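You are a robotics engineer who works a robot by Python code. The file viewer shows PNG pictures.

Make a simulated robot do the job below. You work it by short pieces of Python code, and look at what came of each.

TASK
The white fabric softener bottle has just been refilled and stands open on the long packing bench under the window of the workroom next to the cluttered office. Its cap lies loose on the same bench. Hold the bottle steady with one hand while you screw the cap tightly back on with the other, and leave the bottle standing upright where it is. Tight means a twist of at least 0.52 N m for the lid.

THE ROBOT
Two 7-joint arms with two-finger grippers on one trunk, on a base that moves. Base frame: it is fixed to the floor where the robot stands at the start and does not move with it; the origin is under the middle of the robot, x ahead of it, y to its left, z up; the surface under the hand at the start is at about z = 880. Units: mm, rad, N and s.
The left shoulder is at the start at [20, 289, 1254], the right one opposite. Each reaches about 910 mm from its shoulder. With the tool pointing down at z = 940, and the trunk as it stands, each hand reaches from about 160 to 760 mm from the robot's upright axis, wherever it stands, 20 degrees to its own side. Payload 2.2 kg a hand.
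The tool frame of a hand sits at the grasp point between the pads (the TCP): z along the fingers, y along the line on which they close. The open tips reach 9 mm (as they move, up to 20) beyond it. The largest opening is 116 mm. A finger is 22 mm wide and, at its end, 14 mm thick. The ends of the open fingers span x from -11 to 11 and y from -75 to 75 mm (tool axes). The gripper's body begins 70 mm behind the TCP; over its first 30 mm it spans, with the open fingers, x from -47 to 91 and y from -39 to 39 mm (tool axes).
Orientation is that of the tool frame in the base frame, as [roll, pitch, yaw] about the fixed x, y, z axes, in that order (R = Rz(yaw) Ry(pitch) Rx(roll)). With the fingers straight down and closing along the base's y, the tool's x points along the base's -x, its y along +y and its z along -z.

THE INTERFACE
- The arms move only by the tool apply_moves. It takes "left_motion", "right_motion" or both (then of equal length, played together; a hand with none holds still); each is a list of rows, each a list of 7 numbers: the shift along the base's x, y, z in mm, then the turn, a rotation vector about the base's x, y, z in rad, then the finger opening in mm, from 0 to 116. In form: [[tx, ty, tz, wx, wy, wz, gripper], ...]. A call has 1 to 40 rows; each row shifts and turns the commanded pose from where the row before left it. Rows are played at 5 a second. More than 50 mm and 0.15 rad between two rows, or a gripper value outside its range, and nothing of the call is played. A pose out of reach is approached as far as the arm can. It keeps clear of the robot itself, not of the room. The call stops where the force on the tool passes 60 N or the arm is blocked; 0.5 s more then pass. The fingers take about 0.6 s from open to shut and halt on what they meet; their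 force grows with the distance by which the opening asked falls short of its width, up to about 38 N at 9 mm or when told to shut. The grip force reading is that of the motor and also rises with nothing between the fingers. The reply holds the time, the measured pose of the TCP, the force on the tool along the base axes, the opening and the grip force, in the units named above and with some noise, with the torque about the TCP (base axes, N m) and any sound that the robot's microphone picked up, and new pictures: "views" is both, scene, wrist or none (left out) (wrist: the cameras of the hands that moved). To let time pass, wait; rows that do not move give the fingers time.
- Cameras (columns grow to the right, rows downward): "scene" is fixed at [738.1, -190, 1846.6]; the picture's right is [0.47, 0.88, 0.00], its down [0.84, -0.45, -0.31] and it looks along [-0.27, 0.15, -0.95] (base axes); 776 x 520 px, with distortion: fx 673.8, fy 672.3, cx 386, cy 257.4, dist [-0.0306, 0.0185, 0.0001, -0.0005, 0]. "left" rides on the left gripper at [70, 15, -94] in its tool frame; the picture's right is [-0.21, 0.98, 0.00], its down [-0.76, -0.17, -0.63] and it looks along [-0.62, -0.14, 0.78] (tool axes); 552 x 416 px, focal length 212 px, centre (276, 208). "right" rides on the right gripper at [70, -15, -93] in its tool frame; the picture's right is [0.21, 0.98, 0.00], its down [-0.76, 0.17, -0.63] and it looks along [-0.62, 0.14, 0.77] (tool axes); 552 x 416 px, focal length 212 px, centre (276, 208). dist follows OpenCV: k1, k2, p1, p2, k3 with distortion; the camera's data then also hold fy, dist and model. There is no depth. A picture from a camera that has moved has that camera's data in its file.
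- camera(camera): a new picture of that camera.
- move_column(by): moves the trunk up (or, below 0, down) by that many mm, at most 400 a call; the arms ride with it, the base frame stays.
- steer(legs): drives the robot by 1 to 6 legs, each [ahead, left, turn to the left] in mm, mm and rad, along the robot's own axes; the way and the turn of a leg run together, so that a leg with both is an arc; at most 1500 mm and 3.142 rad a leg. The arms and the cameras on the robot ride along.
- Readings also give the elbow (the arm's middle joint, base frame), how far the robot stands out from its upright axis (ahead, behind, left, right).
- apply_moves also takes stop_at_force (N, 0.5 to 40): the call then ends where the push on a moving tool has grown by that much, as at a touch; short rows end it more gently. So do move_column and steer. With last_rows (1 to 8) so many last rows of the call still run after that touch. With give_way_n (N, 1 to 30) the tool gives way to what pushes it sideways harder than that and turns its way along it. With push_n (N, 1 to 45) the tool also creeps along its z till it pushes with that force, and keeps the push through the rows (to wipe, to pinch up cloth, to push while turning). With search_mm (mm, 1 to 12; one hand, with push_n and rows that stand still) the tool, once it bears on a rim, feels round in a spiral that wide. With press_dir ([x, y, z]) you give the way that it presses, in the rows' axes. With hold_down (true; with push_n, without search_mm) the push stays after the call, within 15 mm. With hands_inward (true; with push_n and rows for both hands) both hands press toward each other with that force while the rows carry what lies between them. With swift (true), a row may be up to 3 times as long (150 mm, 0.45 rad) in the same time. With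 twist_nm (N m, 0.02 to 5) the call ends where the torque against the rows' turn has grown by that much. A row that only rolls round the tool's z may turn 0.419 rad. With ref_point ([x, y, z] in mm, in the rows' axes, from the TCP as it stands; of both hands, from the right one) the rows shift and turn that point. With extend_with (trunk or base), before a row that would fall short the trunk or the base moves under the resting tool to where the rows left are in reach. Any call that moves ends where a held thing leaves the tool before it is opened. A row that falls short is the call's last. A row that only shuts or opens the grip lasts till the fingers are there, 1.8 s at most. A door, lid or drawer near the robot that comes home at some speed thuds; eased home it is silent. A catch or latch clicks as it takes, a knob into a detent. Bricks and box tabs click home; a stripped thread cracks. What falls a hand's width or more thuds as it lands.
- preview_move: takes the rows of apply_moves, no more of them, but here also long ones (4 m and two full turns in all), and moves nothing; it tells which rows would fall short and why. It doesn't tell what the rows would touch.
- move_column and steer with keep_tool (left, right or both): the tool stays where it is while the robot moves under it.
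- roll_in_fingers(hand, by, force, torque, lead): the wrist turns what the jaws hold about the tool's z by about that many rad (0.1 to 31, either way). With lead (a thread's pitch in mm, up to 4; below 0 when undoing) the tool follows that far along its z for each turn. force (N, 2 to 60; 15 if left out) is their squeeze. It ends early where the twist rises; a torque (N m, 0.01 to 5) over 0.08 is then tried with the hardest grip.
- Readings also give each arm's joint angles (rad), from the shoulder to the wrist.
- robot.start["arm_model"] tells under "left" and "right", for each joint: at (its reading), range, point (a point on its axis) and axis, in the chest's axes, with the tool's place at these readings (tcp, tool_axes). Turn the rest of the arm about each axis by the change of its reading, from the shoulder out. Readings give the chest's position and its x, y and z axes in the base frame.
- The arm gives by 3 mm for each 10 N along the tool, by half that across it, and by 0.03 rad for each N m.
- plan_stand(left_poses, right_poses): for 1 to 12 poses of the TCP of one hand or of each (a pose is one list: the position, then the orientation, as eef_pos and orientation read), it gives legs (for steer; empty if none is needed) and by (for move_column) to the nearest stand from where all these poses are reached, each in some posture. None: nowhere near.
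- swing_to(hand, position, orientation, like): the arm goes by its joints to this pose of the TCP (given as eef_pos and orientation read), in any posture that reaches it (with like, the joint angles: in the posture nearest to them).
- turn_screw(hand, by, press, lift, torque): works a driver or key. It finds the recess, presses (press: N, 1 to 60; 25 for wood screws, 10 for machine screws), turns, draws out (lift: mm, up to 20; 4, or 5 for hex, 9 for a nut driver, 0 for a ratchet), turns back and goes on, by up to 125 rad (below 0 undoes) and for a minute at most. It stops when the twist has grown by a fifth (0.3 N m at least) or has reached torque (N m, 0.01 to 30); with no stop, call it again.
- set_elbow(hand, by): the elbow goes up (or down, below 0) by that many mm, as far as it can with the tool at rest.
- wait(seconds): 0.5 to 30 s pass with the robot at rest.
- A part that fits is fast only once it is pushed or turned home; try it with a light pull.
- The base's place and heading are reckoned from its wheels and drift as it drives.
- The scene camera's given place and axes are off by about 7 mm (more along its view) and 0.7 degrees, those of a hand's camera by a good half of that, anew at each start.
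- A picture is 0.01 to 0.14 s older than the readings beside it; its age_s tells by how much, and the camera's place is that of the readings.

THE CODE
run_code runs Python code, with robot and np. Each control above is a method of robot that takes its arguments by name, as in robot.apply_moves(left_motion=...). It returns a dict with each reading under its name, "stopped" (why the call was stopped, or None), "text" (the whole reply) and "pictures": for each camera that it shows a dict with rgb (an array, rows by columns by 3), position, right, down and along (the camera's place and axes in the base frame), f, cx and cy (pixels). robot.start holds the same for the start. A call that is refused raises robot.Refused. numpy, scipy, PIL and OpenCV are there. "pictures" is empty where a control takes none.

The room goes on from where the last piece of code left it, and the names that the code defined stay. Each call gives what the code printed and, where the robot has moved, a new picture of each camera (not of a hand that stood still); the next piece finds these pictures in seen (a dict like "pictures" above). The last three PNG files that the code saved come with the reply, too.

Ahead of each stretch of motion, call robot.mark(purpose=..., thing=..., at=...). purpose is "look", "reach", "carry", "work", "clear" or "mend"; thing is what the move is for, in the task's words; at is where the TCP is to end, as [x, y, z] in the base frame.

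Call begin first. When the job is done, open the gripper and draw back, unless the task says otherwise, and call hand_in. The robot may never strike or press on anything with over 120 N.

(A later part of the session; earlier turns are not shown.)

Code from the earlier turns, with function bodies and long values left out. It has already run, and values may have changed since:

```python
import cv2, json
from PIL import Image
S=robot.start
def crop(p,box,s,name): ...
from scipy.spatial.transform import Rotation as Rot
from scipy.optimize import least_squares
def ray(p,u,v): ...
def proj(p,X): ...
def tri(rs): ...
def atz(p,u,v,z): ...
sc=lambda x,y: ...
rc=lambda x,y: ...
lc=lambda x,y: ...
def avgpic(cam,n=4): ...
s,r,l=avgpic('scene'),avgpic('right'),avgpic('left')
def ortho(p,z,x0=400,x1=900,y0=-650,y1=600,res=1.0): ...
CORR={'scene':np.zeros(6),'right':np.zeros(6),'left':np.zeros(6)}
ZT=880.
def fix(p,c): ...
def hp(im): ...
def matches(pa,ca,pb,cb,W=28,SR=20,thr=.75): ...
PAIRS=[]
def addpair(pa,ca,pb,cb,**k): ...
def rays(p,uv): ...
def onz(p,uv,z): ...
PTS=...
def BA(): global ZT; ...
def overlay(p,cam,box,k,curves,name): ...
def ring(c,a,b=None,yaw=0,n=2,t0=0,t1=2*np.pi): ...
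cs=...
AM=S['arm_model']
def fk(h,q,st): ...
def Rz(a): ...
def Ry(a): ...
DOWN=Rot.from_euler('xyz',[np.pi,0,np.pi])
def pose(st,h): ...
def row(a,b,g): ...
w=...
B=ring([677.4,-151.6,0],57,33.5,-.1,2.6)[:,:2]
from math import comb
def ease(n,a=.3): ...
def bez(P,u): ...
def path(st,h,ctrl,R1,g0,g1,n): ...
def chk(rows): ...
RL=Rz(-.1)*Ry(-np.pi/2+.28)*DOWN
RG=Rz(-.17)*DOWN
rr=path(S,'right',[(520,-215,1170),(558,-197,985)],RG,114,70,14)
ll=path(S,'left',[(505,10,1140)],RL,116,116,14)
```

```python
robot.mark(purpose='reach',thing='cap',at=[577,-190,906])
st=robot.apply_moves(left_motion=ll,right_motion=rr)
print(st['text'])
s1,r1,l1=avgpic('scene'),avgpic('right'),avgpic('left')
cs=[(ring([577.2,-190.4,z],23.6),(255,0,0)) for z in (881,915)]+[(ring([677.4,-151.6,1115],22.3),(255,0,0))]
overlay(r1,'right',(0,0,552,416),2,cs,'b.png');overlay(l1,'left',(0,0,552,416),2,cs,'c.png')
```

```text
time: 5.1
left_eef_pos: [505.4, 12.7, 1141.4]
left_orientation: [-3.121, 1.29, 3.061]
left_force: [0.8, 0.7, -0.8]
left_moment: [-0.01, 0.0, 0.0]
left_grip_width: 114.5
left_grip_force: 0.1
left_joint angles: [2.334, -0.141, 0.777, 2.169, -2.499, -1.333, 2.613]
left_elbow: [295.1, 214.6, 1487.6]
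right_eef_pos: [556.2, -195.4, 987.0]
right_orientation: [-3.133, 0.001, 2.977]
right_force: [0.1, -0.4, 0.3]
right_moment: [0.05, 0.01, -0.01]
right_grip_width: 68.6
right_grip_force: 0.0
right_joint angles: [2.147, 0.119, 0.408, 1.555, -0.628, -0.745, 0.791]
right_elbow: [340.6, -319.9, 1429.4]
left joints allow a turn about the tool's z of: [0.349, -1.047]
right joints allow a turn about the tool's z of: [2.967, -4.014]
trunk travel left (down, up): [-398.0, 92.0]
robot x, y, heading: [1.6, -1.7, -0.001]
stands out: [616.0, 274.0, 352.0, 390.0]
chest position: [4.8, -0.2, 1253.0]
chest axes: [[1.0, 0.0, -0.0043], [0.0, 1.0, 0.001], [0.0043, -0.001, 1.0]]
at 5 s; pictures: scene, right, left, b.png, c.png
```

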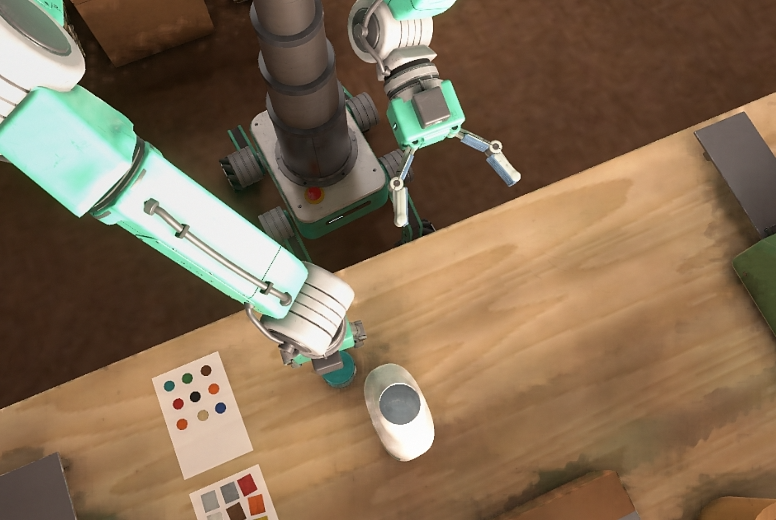

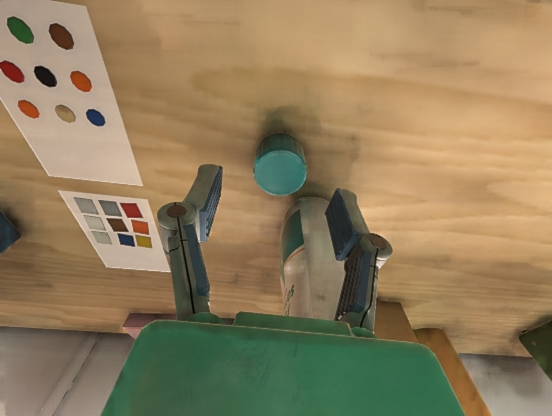

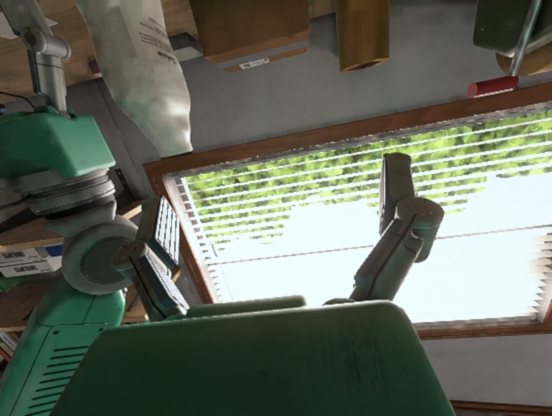

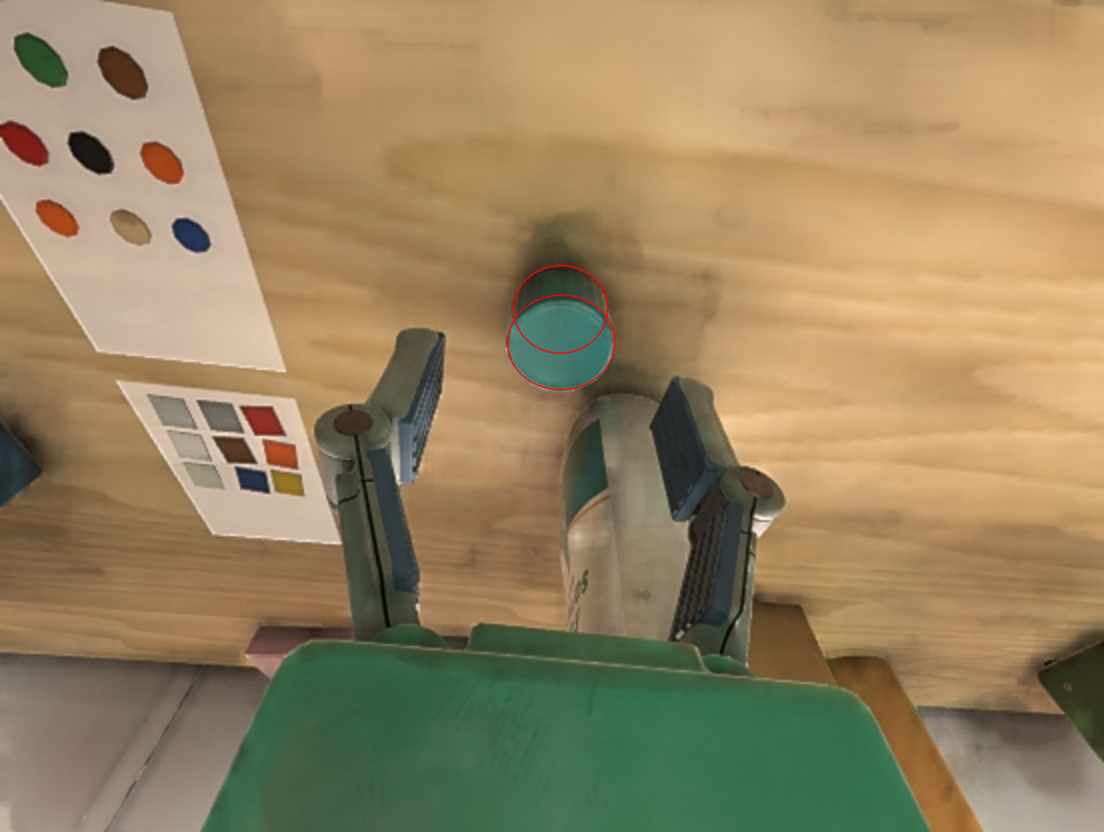

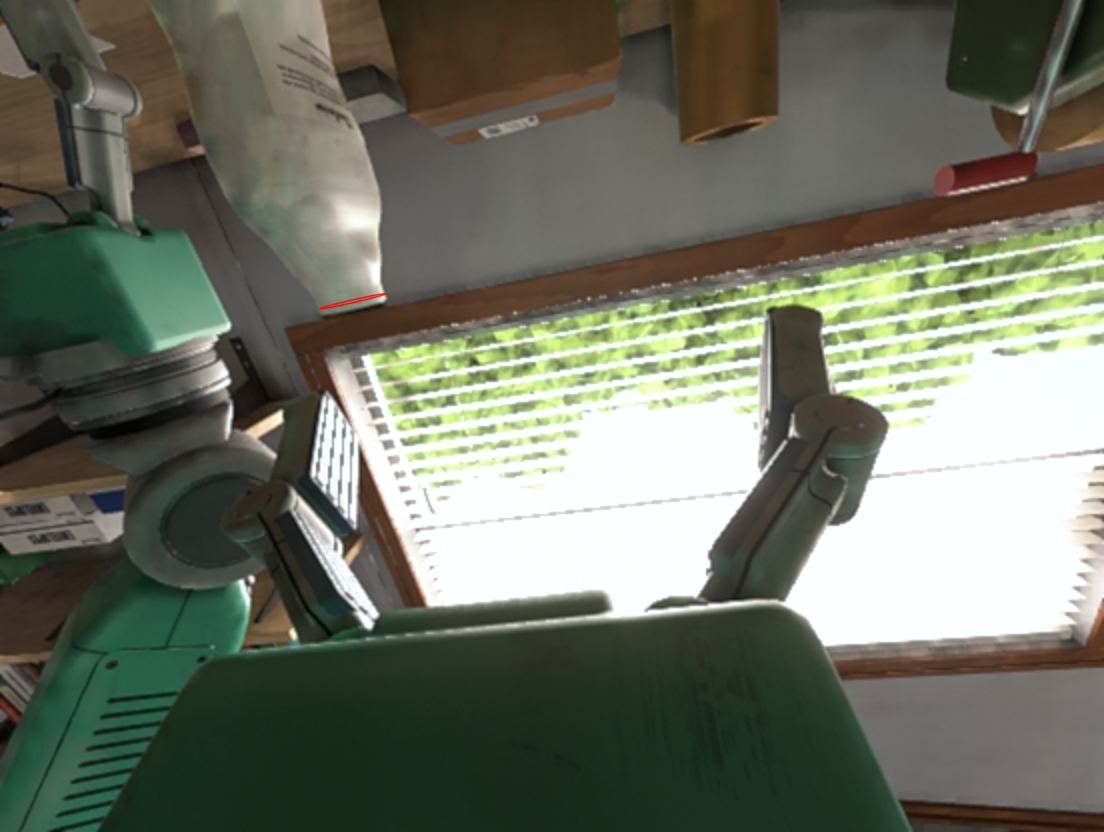

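```python
addpair(s,'scene',r1,'right',SR=8);addpair(r,'right',r1,'right',SR=8);addpair(l,'left',r1,'right',SR=8)
PTS[1].append((l1,'left',(354/2-.25,308.5/2-.25)))
BA()
capT=tri([ray(fix(p,CORR[c]),*uv) for p,c,uv in PTS[0]])[0];NK=tri([ray(fix(p,CORR[c]),*uv) for p,c,uv in PTS[1]])[0]
p,R=pose(st,'right')
cs=[(ring([*capT[:2],z],23.6),(255,0,0)) for z in (ZT,capT[2])]+[(ring(NK,22.3),(255,0,0))]
cs+=[(p+R.apply([[11,y,-18],[11,y,18],[-11,y,18],[-11,y,-18]]),(255,255,0)) for y in (-34.3,34.3)]
overlay(r1,'right',(180,120,380,280),6,cs,'b.png');overlay(l1,'left',(60,0,230,180),6,cs,'c.png')
```

```text
scene right 39 [0.9 1.6]
right right 87 [-0.2  2.1]
left right 60 [0.1  2.05]
scene [-9.8943e+00 -5.5860e-01  1.3621e+00  3.0000e-04 -1.1000e-03 -3.5000e-03]
right [ 5.1810e-01 -5.4217e+00 -6.3341e+00 -2.7000e-03 -1.8000e-03  4.0000e-03]
left [ 2.0983e+00  1.9549e+00 -5.3297e+00 -0.0000e+00  9.2000e-03 -4.9000e-03]
ZT 880.126041662497 med 0.2203979989429873 sd [1.8363e+00 2.1873e+00 1.1645e+00 2.4000e-03 1.9000e-03 1.5000e-03
 1.3759e+00 1.1097e+00 8.8130e-01 6.0000e-04 8.0000e-04 1.4000e-03
 1.4420e+00 1.2146e+00 1.0126e+00 1.2000e-03 1.1000e-03 1.5000e-03
 9.9470e-01]
(array([ 574.2, -190.7,  914.1]), [np.float64(0.4), np.float64(0.6), np.float64(0.4)])
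(array([ 674.7, -152.1, 1116.6]), [np.float64(1.1), np.float64(0.3), np.float64(0.6), np.float64(0.8)])
at 5 s; pictures: b.png, c.png
```

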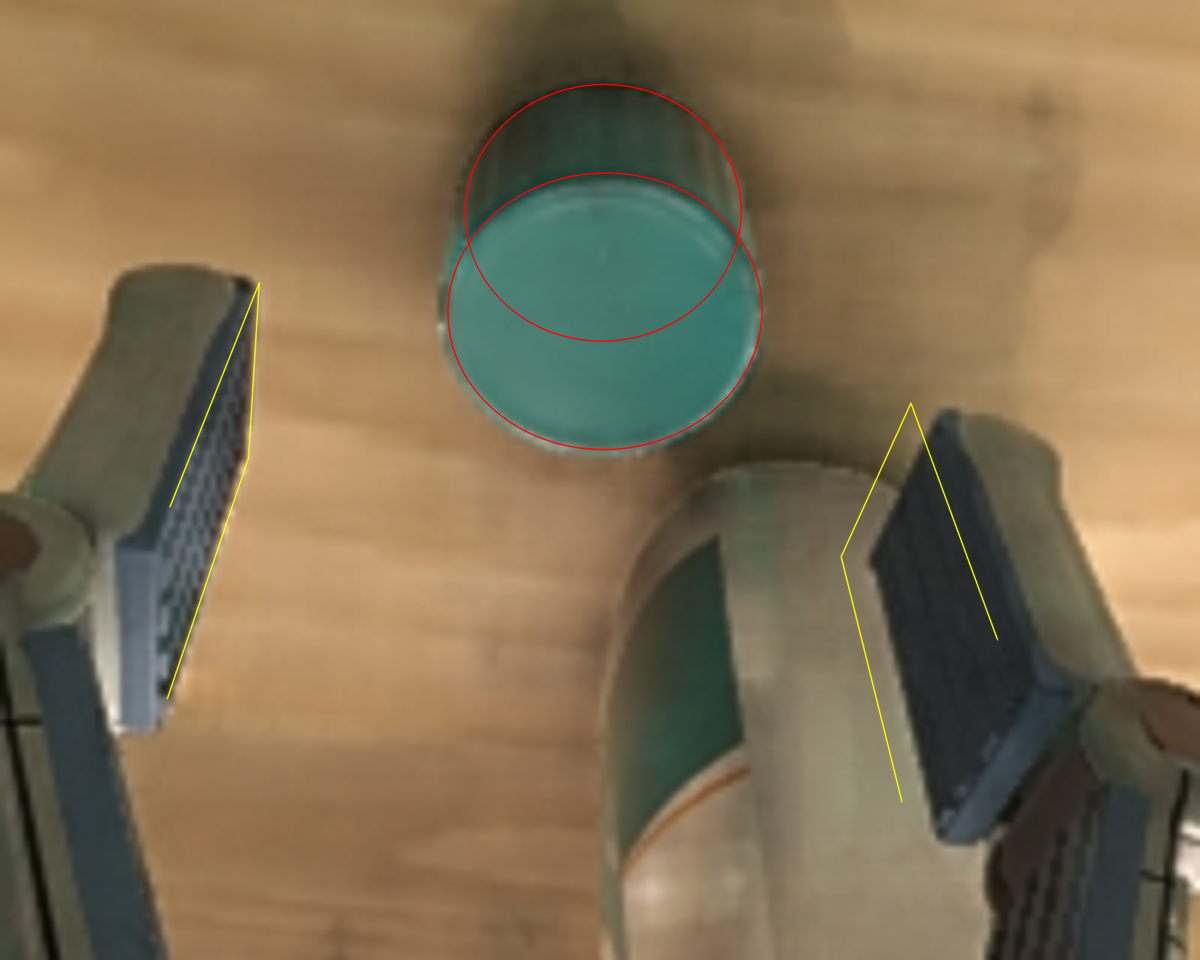

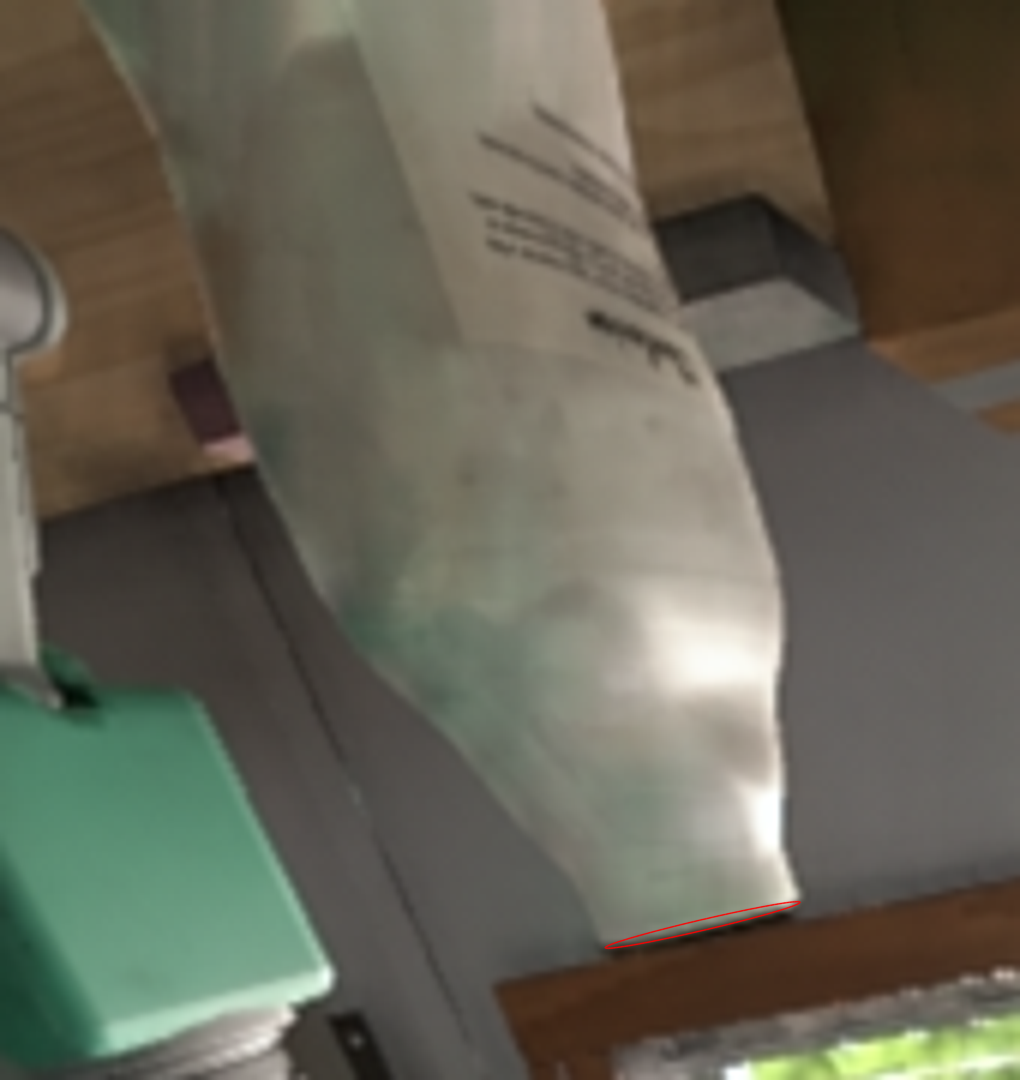

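```python
f6=lambda x,y:(180+x/6-.42,120+y/6-.42)
PAD=np.array([f6(*q) for q in [(252,285),(245,462),(155,548),(157,730),(942,412),(869,562),(1038,690),(940,840)]])
st1=st
PTS[0].append((r1,'right',f6(602,317)))
PICS=[r,l,r1,l1]; DP={}
def F(p,c,C=None,D=None):
    C=C or CORR; D=DP if D is None else D
    return fix(p,C[c]+D.get(id(p),0))
def BA2():
    global ZT
    names=['scene','right','left'];p1,R1=pose(st1,'right')
    def un(x): return {n:x[6*i:6*i+6] for i,n in enumerate(names)},{id(p):x[23+6*i:29+6*i] for i,p in enumerate(PICS)}
    def res(x):
        C,D=un(x);z=x[18];zt,zb,w,h=x[19:23];o=[]
        X=[[a*w,b*h,c] for b in (-1,1) for c in (zt,zb) for a in (1,-1)]
        o.append(((proj(fix(r1,C['right']),p1+R1.apply(X))-PAD)/.5).ravel())
        o.append([(zt-18)/2,(w-10.5)/1,(h-34.5)/.5,(z-880)/2])
        o.append(C['scene']/[4,4,7,.007,.007,.007])
        for n in names[1:]: o.append(C[n]/[2.3,2.3,3.5,.0045,.0045,.0045])
        for d in D.values(): o.append(d/[1,1,1,.003,.003,.003])
        for pa,ca,pb,cb,ua,ub in PAIRS:
            e=(onz(F(pa,ca,C,D),ua,z)-onz(F(pb,cb,C,D),ub,z))[:,:2].ravel()
            o.append(np.sign(e)*np.sqrt(np.log1p(e**2))/1.2)
        for pt in PTS:
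            rs=[ray(F(p,c,C,D),*uv) for p,c,uv in pt]
            A=sum(np.eye(3)-np.outer(d,d) for _,d in rs);b=sum((np.eye(3)-np.outer(d,d))@q for q,d in rs);X=np.linalg.solve(A,b)
            for q,d in rs:o.append(np.cross(X-q,d)/.7)
        return np.concatenate(o)
    x0=np.concatenate([CORR[n] for n in names]+[[ZT,18,-22,11,34.3],np.zeros(6*len(PICS))])
    s6=[1,1,1,.002,.002,.002]
    f=least_squares(res,x0,x_scale=s6*3+[1]*5+s6*len(PICS))
    C,D=un(f.x);CORR.update(C);DP.update(D);ZT=f.x[18]
    np.set_printoptions(suppress=True,precision=4)
    print(C,list(D.values()),f.x[18:23],f.fun[:16].round(1))
    return [tri([ray(F(p,c),*uv) for p,c,uv in pt]) for pt in PTS]
o=BA2();print(o)
capT,NK=o[0][0],o[1][0]
print('cap by hand cam',atz(fix(r1,CORR['right']),*f6(602,317),capT[2]))
```

```text
{'scene': array([-9.3029,  1.4126,  5.3115,  0.    , -0.0026, -0.0035]), 'right': array([-0.7744, -4.9607, -3.7107, -0.0029, -0.0025,  0.003 ]), 'left': array([ 0.7176,  1.0416, -1.4828,  0.0012,  0.0059, -0.0032])} [array([ 0.5525, -0.0235,  0.2985,  0.0011, -0.0002,  0.0006]), array([ 0.0395,  0.8431,  0.0001, -0.0013,  0.0025, -0.0023]), array([-0.1052, -0.1889, -0.788 , -0.0004,  0.0006,  0.0011]), array([ 0.0961, -0.6462, -0.1212,  0.0018,  0.0001,  0.0009])] [879.8447  15.5859 -22.7595  10.2952  34.7406] [ 1.6  1.3  0.5 -1.1 -0.4 -0.7 -1.3  0.7 -1.7  1.  -0.7  0.2  1.1 -1.6
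  0.6  0.3]
[(array([ 575.3, -192.1,  913.2]), [np.float64(0.5), np.float64(0.7), np.float64(0.4), np.float64(0.5)]), (array([ 675.7, -153.1, 1114.9]), [np.float64(0.8), np.float64(0.1), np.float64(0.7), np.float64(0.3)])]
cap by hand cam [ 575.0966 -192.4855  913.2   ]
at 5 s; pictures: none, as the robot has not moved
```

```python
robot.mark(purpose='reach',thing='cap',at=[575.2,-192.3,905])
rr=path(st,'right',[(573,-192.5,945),(575.2,-192.3,905)],RG,70,70,7);chk(rr)
st=robot.apply_moves(right_motion=rr)
print(st['text'])
r2,l2=avgpic('right'),avgpic('left')
p,R=pose(st,'right')
cs=[(ring([*p[:2],z],23.9),(255,0,0)) for z in (ZT,capT[2])]
overlay(r2,'right',(180,120,380,280),6,cs,'b.png')
```

```text
7 15.3 0.002
time: 6.9
left_eef_pos: [504.9, 12.4, 1141.0]
left_orientation: [-3.12, 1.288, 3.06]
left_force: [0.0, -0.5, -0.5]
left_moment: [0.01, -0.01, -0.01]
left_grip_width: 114.5
left_grip_force: 0.0
left_joint angles: [2.334, -0.143, 0.777, 2.171, -2.498, -1.337, 2.613]
left_elbow: [292.8, 215.5, 1481.9]
right_eef_pos: [575.2, -192.3, 904.3]
right_orientation: [3.141, 0.0, 2.969]
right_force: [0.0, 0.7, 0.2]
right_moment: [-0.03, 0.0, -0.01]
right_grip_width: 68.6
right_grip_force: 0.1
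right_joint angles: [1.951, 0.075, 0.377, 1.4, -0.627, -0.675, 0.763]
right_elbow: [366.5, -303.8, 1361.3]
right joints allow a turn about the tool's z of: [2.967, -4.014]
trunk travel left (down, up): [-398.0, 92.0]
robot x, y, heading: [1.6, -1.7, -0.001]
stands out: [635.0, 274.0, 352.0, 373.0]
chest position: [5.1, -0.4, 1253.0]
chest axes: [[1.0, 0.0, -0.0046], [0.0, 1.0, 0.0011], [0.0046, -0.0011, 1.0]]
at 7 s; pictures: scene, right, b.png
```

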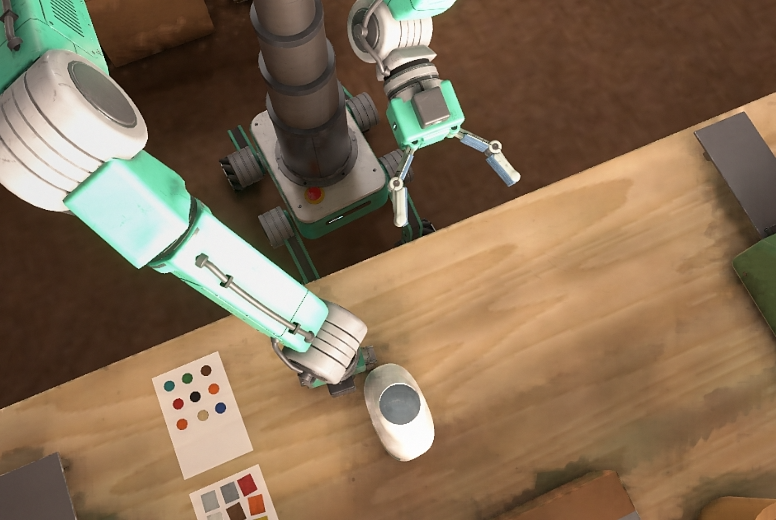

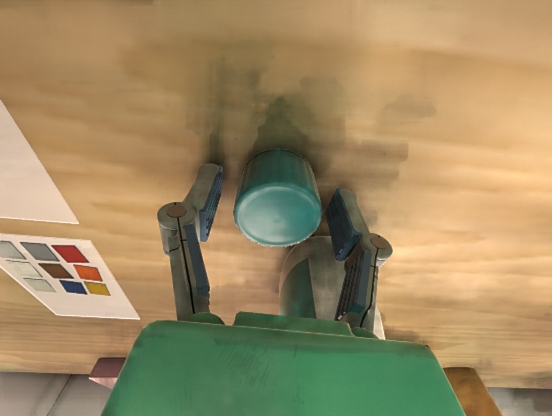

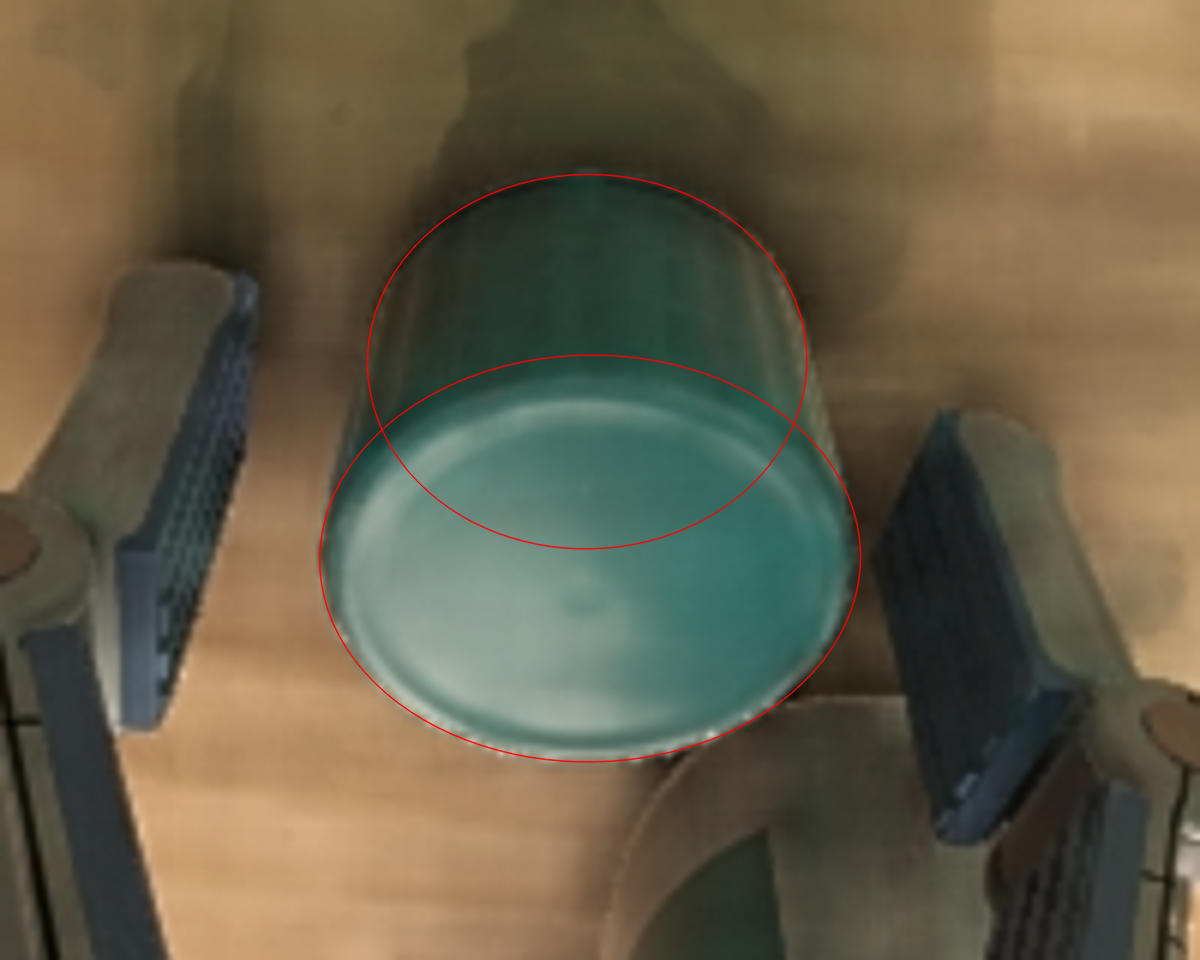

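```python
st=robot.apply_moves(right_motion=[[0,0,0,0,0,0,30]])
print({k:st[k] for k in st if k.startswith('right_')},st['stopped'])
r3=avgpic('right');p,R=pose(st,'right')
overlay(r3,'right',(180,120,380,280),6,[(ring([*p[:2],z],23.9),(255,0,0)) for z in (ZT,capT[2])],'b.png')
n=28
u=ease(n,.2)
X=bez([p,(550,-204,1030),(545,-205,1200),(600,-185,1215),(672,-155,1215),(675.7,-153.2,1168)],u)
a=np.concatenate([np.zeros(3),ease(n-3,.15)])*3.2
rr=[[*map(float,X[i+1]-X[i]),0,0,float(a[i+1]-a[i]),30] for i in range(n)]
pl,Rl=pose(st,'left')
ax=RL.apply([0,0,1]); GL=np.array([675.7,-153.1,988])-5*np.array([np.cos(-.1),np.sin(-.1),0]); PRE=GL-95*ax
ul=np.concatenate([np.zeros(16),ease(12)])
Y=bez([pl,(505,-125,1060),PRE],ul);w=(RL*Rl.inv()).as_rotvec()
ll=[[*map(float,Y[i+1]-Y[i]),*map(float,w*(ul[i+1]-ul[i])),116] for i in range(n)]
chk(rr);chk(ll);print(np.c_[X,a*57.3,Y].round()[::2],GL)
print(robot.preview_move(left_motion=ll+[[*(95*ax),0,0,0,116]]+[[0]*6+[116]]*6,right_motion=rr+[[0,0,-40,0,0,0,30]]+[[0,0,0,0,0,-.95,30]]*6)['text'])
```

```text
{'right_eef_pos': [574.4, -192.3, 904.7], 'right_orientation': [3.139, -0.002, 2.969], 'right_force': [0.1, -0.3, 0.3], 'right_mean force': [-0.09, -0.12, 0.0], 'right_moment': [-0.01, 0.01, 0.01], 'right_grip_width': 47.0, 'right_grip_force': 37.8, 'right_joint angles': [1.951, 0.075, 0.377, 1.401, -0.627, -0.674, 0.763], 'right_elbow': [366.5, -303.8, 1361.3]} None
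28 16.4 0.143
28 24.0 0.001
[[ 574. -192.  905.    0.  505.   12. 1141.]
 [ 573. -193.  914.    0.  505.   12. 1141.]
 [ 569. -195.  937.    2.  505.   12. 1141.]
 [ 565. -197.  969.   14.  505.   12. 1141.]
 [ 562. -198. 1002.   30.  505.   12. 1141.]
 [ 560. -199. 1034.   46.  505.   12. 1141.]
 [ 561. -199. 1067.   63.  505.   12. 1141.]
 [ 564. -198. 1100.   79.  505.   12. 1141.]
 [ 571. -195. 1132.   96.  505.   12. 1141.]
 [ 583. -191. 1162.  112.  505.   -5. 1131.]
 [ 602. -183. 1187.  129.  509.  -43. 1107.]
 [ 630. -172. 1199.  145.  518.  -81. 1080.]
 [ 659. -160. 1194.  162.  536. -115. 1051.]
 [ 674. -154. 1177.  177.  564. -138. 1025.]
 [ 676. -153. 1168.  183.  580. -143. 1014.]] [ 670.725  -152.6008  988.    ]
every row is in reach
at 8 s; pictures: scene, right, b.png
```

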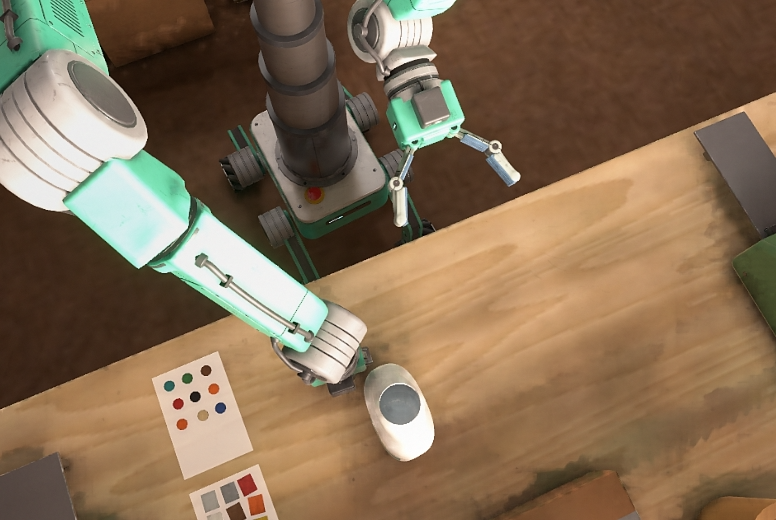

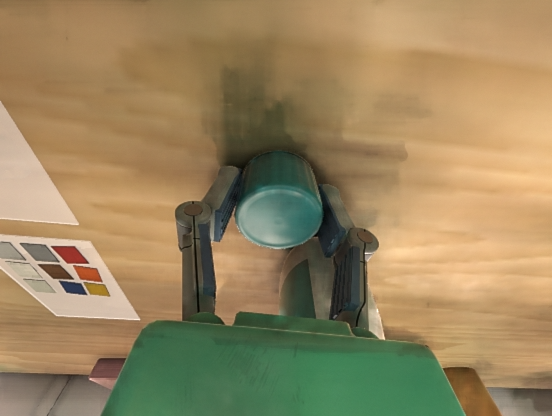

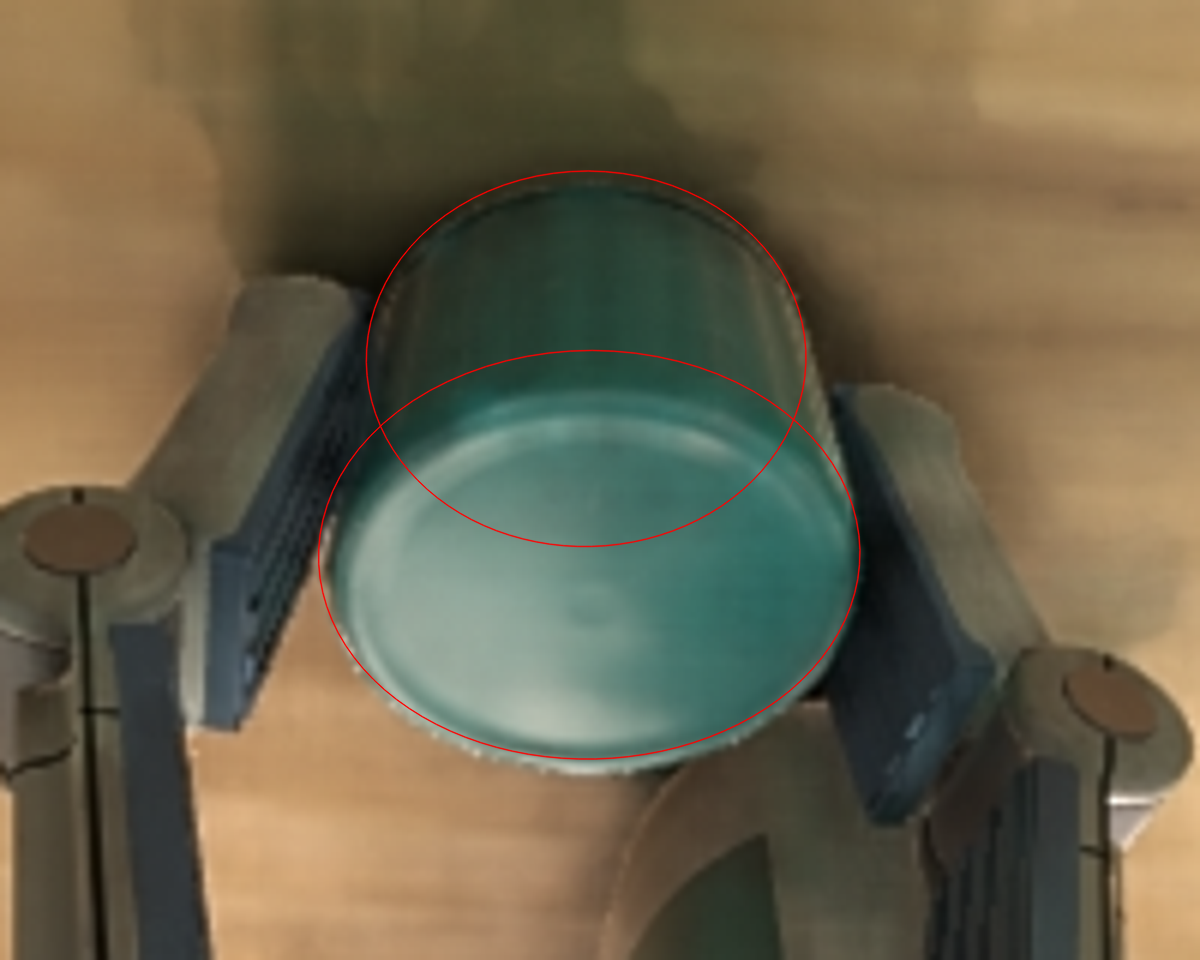

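```python
robot.mark(purpose='carry',thing='cap',at=[675.7,-153.2,1168])
st=robot.apply_moves(left_motion=ll,right_motion=rr)
print(st['text'])
r4,l4=avgpic('right'),avgpic('left');st4=st
p,R=pose(st,'right')
cs=[(ring(p+R.apply([-1,0,d]),23.9),(255,0,0)) for d in (24.6,-8.7)]+[(ring(NK,22.3),(255,255,0))]
overlay(r4,'right',(180,100,380,260),6,cs,'b.png');overlay(l4,'left',(150,0,380,320),4,cs+[(ring([*NK[:2],z],56,33,-.1,2.6),(0,0,255),str(z)) for z in (988,1040)],'c.png')
```

```text
time: 14.3
left_eef_pos: [578.9, -144.7, 1014.5]
left_orientation: [3.117, 1.292, 3.021]
left_force: [-1.2, 0.0, 1.1]
left_moment: [0.0, 0.0, -0.01]
left_grip_width: 114.5
left_grip_force: 0.1
left_joint angles: [1.761, -0.386, 0.826, 1.417, -2.602, -1.318, 2.285]
left_elbow: [346.9, 126.8, 1293.8]
right_eef_pos: [679.3, -153.4, 1169.3]
right_orientation: [-3.139, 0.006, -0.119]
right_force: [0.7, -0.4, -0.2]
right_moment: [0.02, 0.0, 0.01]
right_grip_width: 47.0
right_grip_force: 37.9
right_joint angles: [1.929, 0.094, 1.065, 0.71, -0.986, -1.555, -2.505]
right_elbow: [364.2, -296.3, 1366.4]
left joints allow a turn about the tool's z of: [0.0, -0.873]
right joints allow a turn about the tool's z of: [5.76, -0.524]
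trunk travel left (down, up): [-398.0, 92.0]
robot x, y, heading: [1.6, -1.7, -0.001]
stands out: [777.0, 274.0, 361.0, 381.0]
chest position: [6.6, -1.2, 1252.2]
chest axes: [[1.0, 0.0, -0.0052], [0.0, 1.0, 0.0018], [0.0052, -0.0018, 1.0]]
at 14 s; pictures: scene, right, left, b.png, c.png
```

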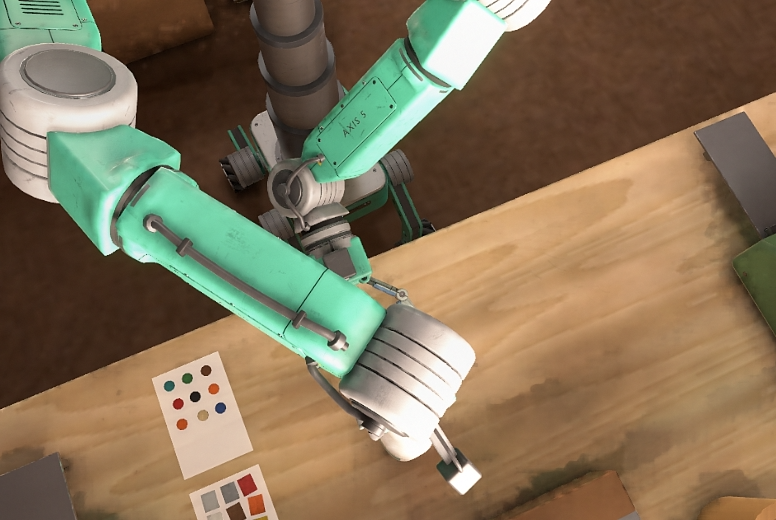

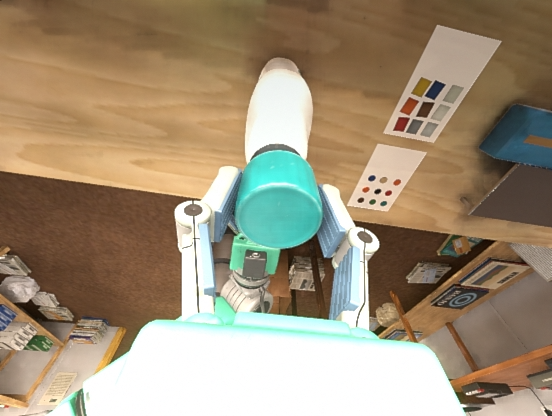

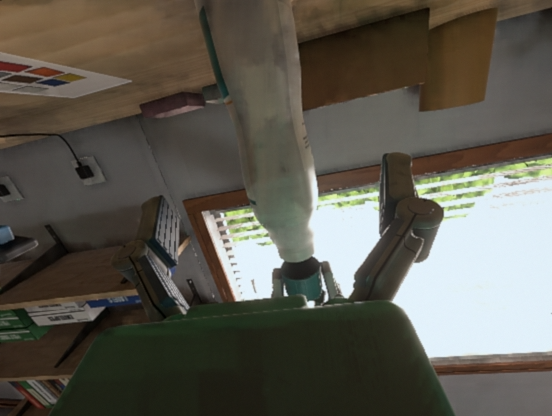

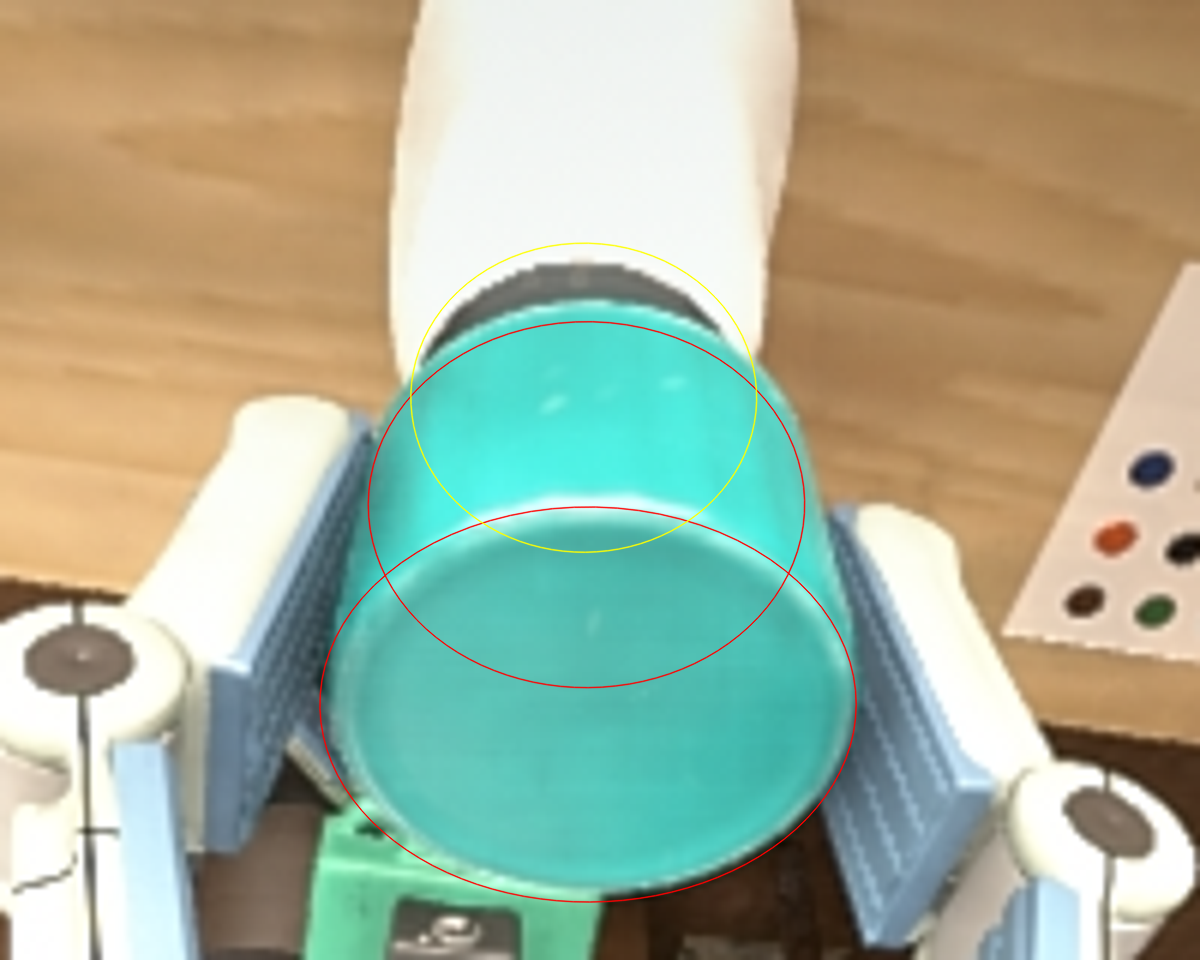

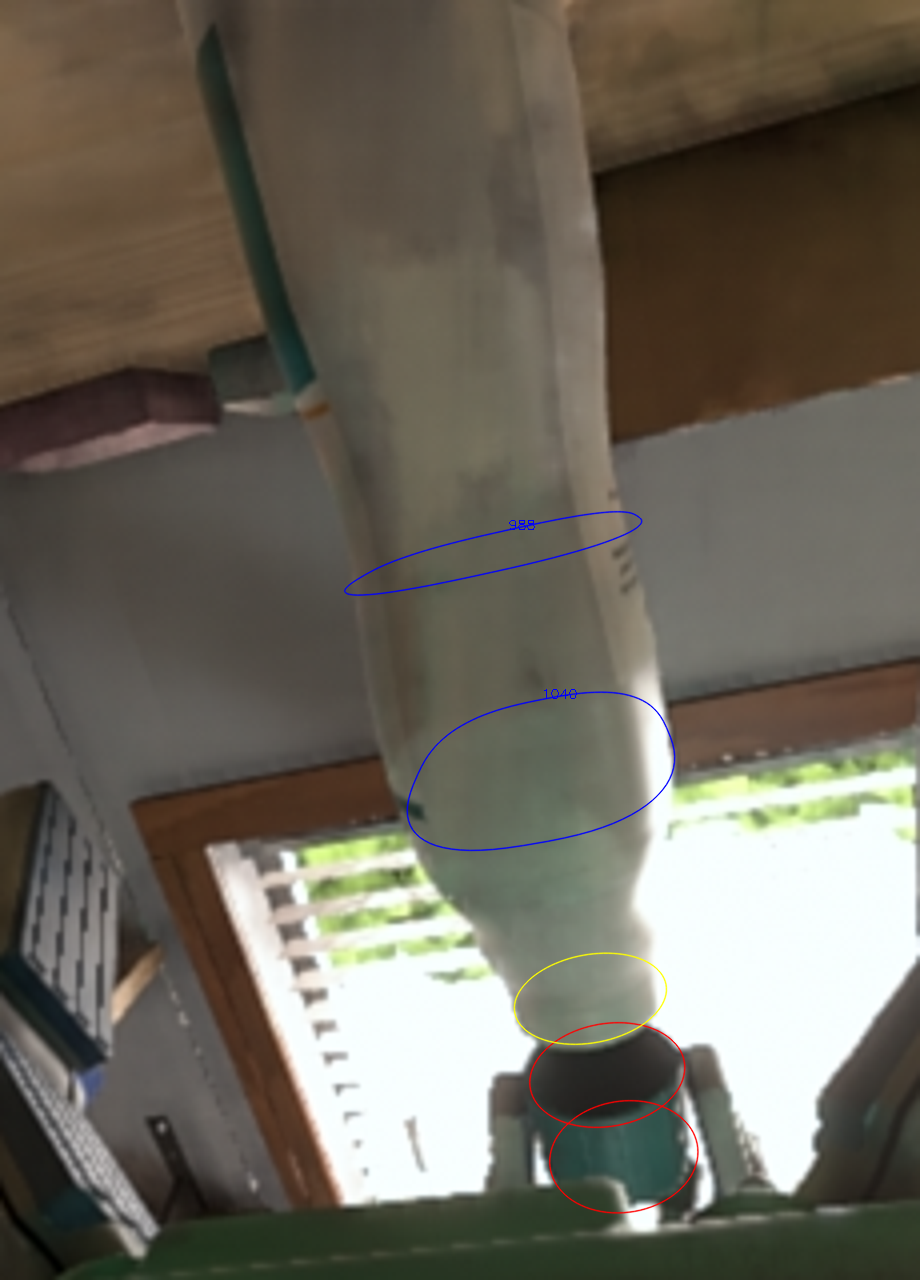

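```python
pl,Rl=pose(st,'left')
cs=[(pl+Rl.apply([[10.3,y,-31],[10.3,y,7.5],[-10.3,y,7.5],[-10.3,y,-31],[10.3,y,-31]]),(255,255,0)) for y in (-57.6,57.6)]
overlay(l4,'left',(120,130,440,290),4,cs,'c.png')
def edgefit(p,cam,c0,r0,t0,t1,sign,span=4,fixr=True,ch=None):
    q=fix(p,CORR[cam]);g=p['rgb'].astype(np.float32);g=g.mean(2) if ch is None else g[...,ch]
    ts=np.linspace(t0,t1,25);rs=np.arange(r0-span,r0+span,.1);E=[]
    for t in ts:
        X=np.array(c0)+np.stack([rs*np.cos(t),rs*np.sin(t),0*rs],1);uv=proj(q,X).astype(np.float32)
        v=cv2.remap(g,uv[None,:,0],uv[None,:,1],cv2.INTER_CUBIC)[0]
        d=sign*np.gradient(cv2.GaussianBlur(v[None],(0,0),3)[0]);E.append(X[d.argmax()])
    E=np.array(E)[:,:2]
    f=least_squares(lambda x:np.r_[np.linalg.norm(E-x[:2],axis=1)-x[2],(x[2]-r0)*(100 if fixr else 0)],[*c0[:2],r0],loss='soft_l1',f_scale=.3)
    return f.x.round(2),np.std(f.fun).round(2)
print('scene mouth',edgefit(s,'scene',NK,21.7,0,6.2,1,2.5,False))
print('r4 mouth',edgefit(r4,'right',NK+[-2,1,0],21.7,-.9,.7,1,2.5),edgefit(r4,'right',NK+[-2,1,0],21.7,-.9,.7,1,2.5,False))
p,R=pose(st,'right')
print('cap bottom',edgefit(r4,'right',p+[1,0,-24.6],23.9,-.7,.5,-1,2.5,ch=1),p)
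addpair(s,'scene',r4,'right',SR=8)
```

```text
scene mouth (array([ 676.49, -152.7 ,   21.42]), np.float64(0.34))
r4 mouth (array([ 673.89, -152.88,   21.7 ]), np.float64(0.11)) (array([ 673.8 , -152.88,   21.78]), np.float64(0.11))
cap bottom (array([ 680.43, -153.32,   23.9 ]), np.float64(0.6)) [ 679.3 -153.4 1169.3]
scene right 123 [-2.3 -1.6]
at 14 s; pictures: c.png
```

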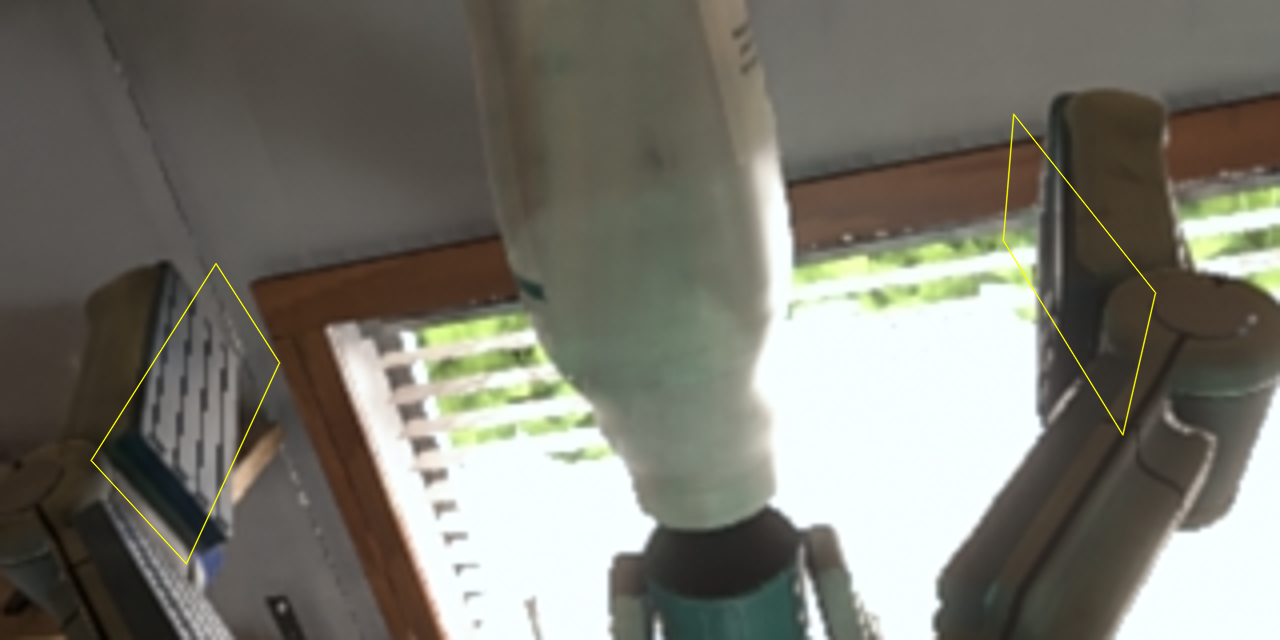

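```python
GL=np.array([669.5,-153.4,987.])
robot.mark(purpose='reach',thing='white fabric softener bottle',at=GL.tolist())
ll=path(st,'left',[GL],RL,112,88,7)+[[0]*6+[g] for g in (76,67,61,55)]
st=robot.apply_moves(left_motion=ll)
print(st['text'])
r5,l5=avgpic('right'),avgpic('left')
m=edgefit(r5,'right',NK+[-2,0,0],21.7,-.9,.7,1,3);print('mouth',m)
overlay(r5,'right',(180,40,380,260),5,[(ring([*m[0][:2],NK[2]],21.7),(255,0,0))],'b.png')
```

```text
time: 18.3
left_eef_pos: [670.1, -151.8, 986.0]
left_orientation: [-3.121, 1.291, 3.057]
left_force: [0.9, 1.6, -0.3]
left_mean force: [0.2, 0.72, -0.01]
left_moment: [-0.05, -0.01, 0.0]
left_grip_width: 58.9
left_grip_force: 22.6
left_joint angles: [1.573, -0.403, 0.789, 0.99, -2.674, -1.052, 2.152]
left_elbow: [346.1, 126.7, 1234.4]
right_eef_pos: [679.5, -153.1, 1169.3]
right_orientation: [-3.139, 0.006, -0.119]
right_force: [0.2, 0.9, 0.6]
right_mean force: [-0.01, 0.06, 0.35]
right_moment: [0.0, 0.02, 0.03]
right_grip_width: 47.0
right_grip_force: 37.6
right_joint angles: [1.929, 0.096, 1.066, 0.714, -0.988, -1.555, -2.503]
right_elbow: [368.3, -294.4, 1366.8]
left joints allow a turn about the tool's z of: [5.061, -1.047]
trunk travel left (down, up): [-398.0, 92.0]
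robot x, y, heading: [1.6, -1.7, -0.001]
stands out: [777.0, 274.0, 362.0, 382.0]
chest position: [6.8, -0.4, 1253.8]
chest axes: [[1.0, 0.0, -0.0055], [0.0, 1.0, 0.0015], [0.0055, -0.0015, 1.0]]
mouth (array([ 674.04, -153.37,   21.7 ]), np.float64(0.09))
at 18 s; pictures: scene, left, b.png
```

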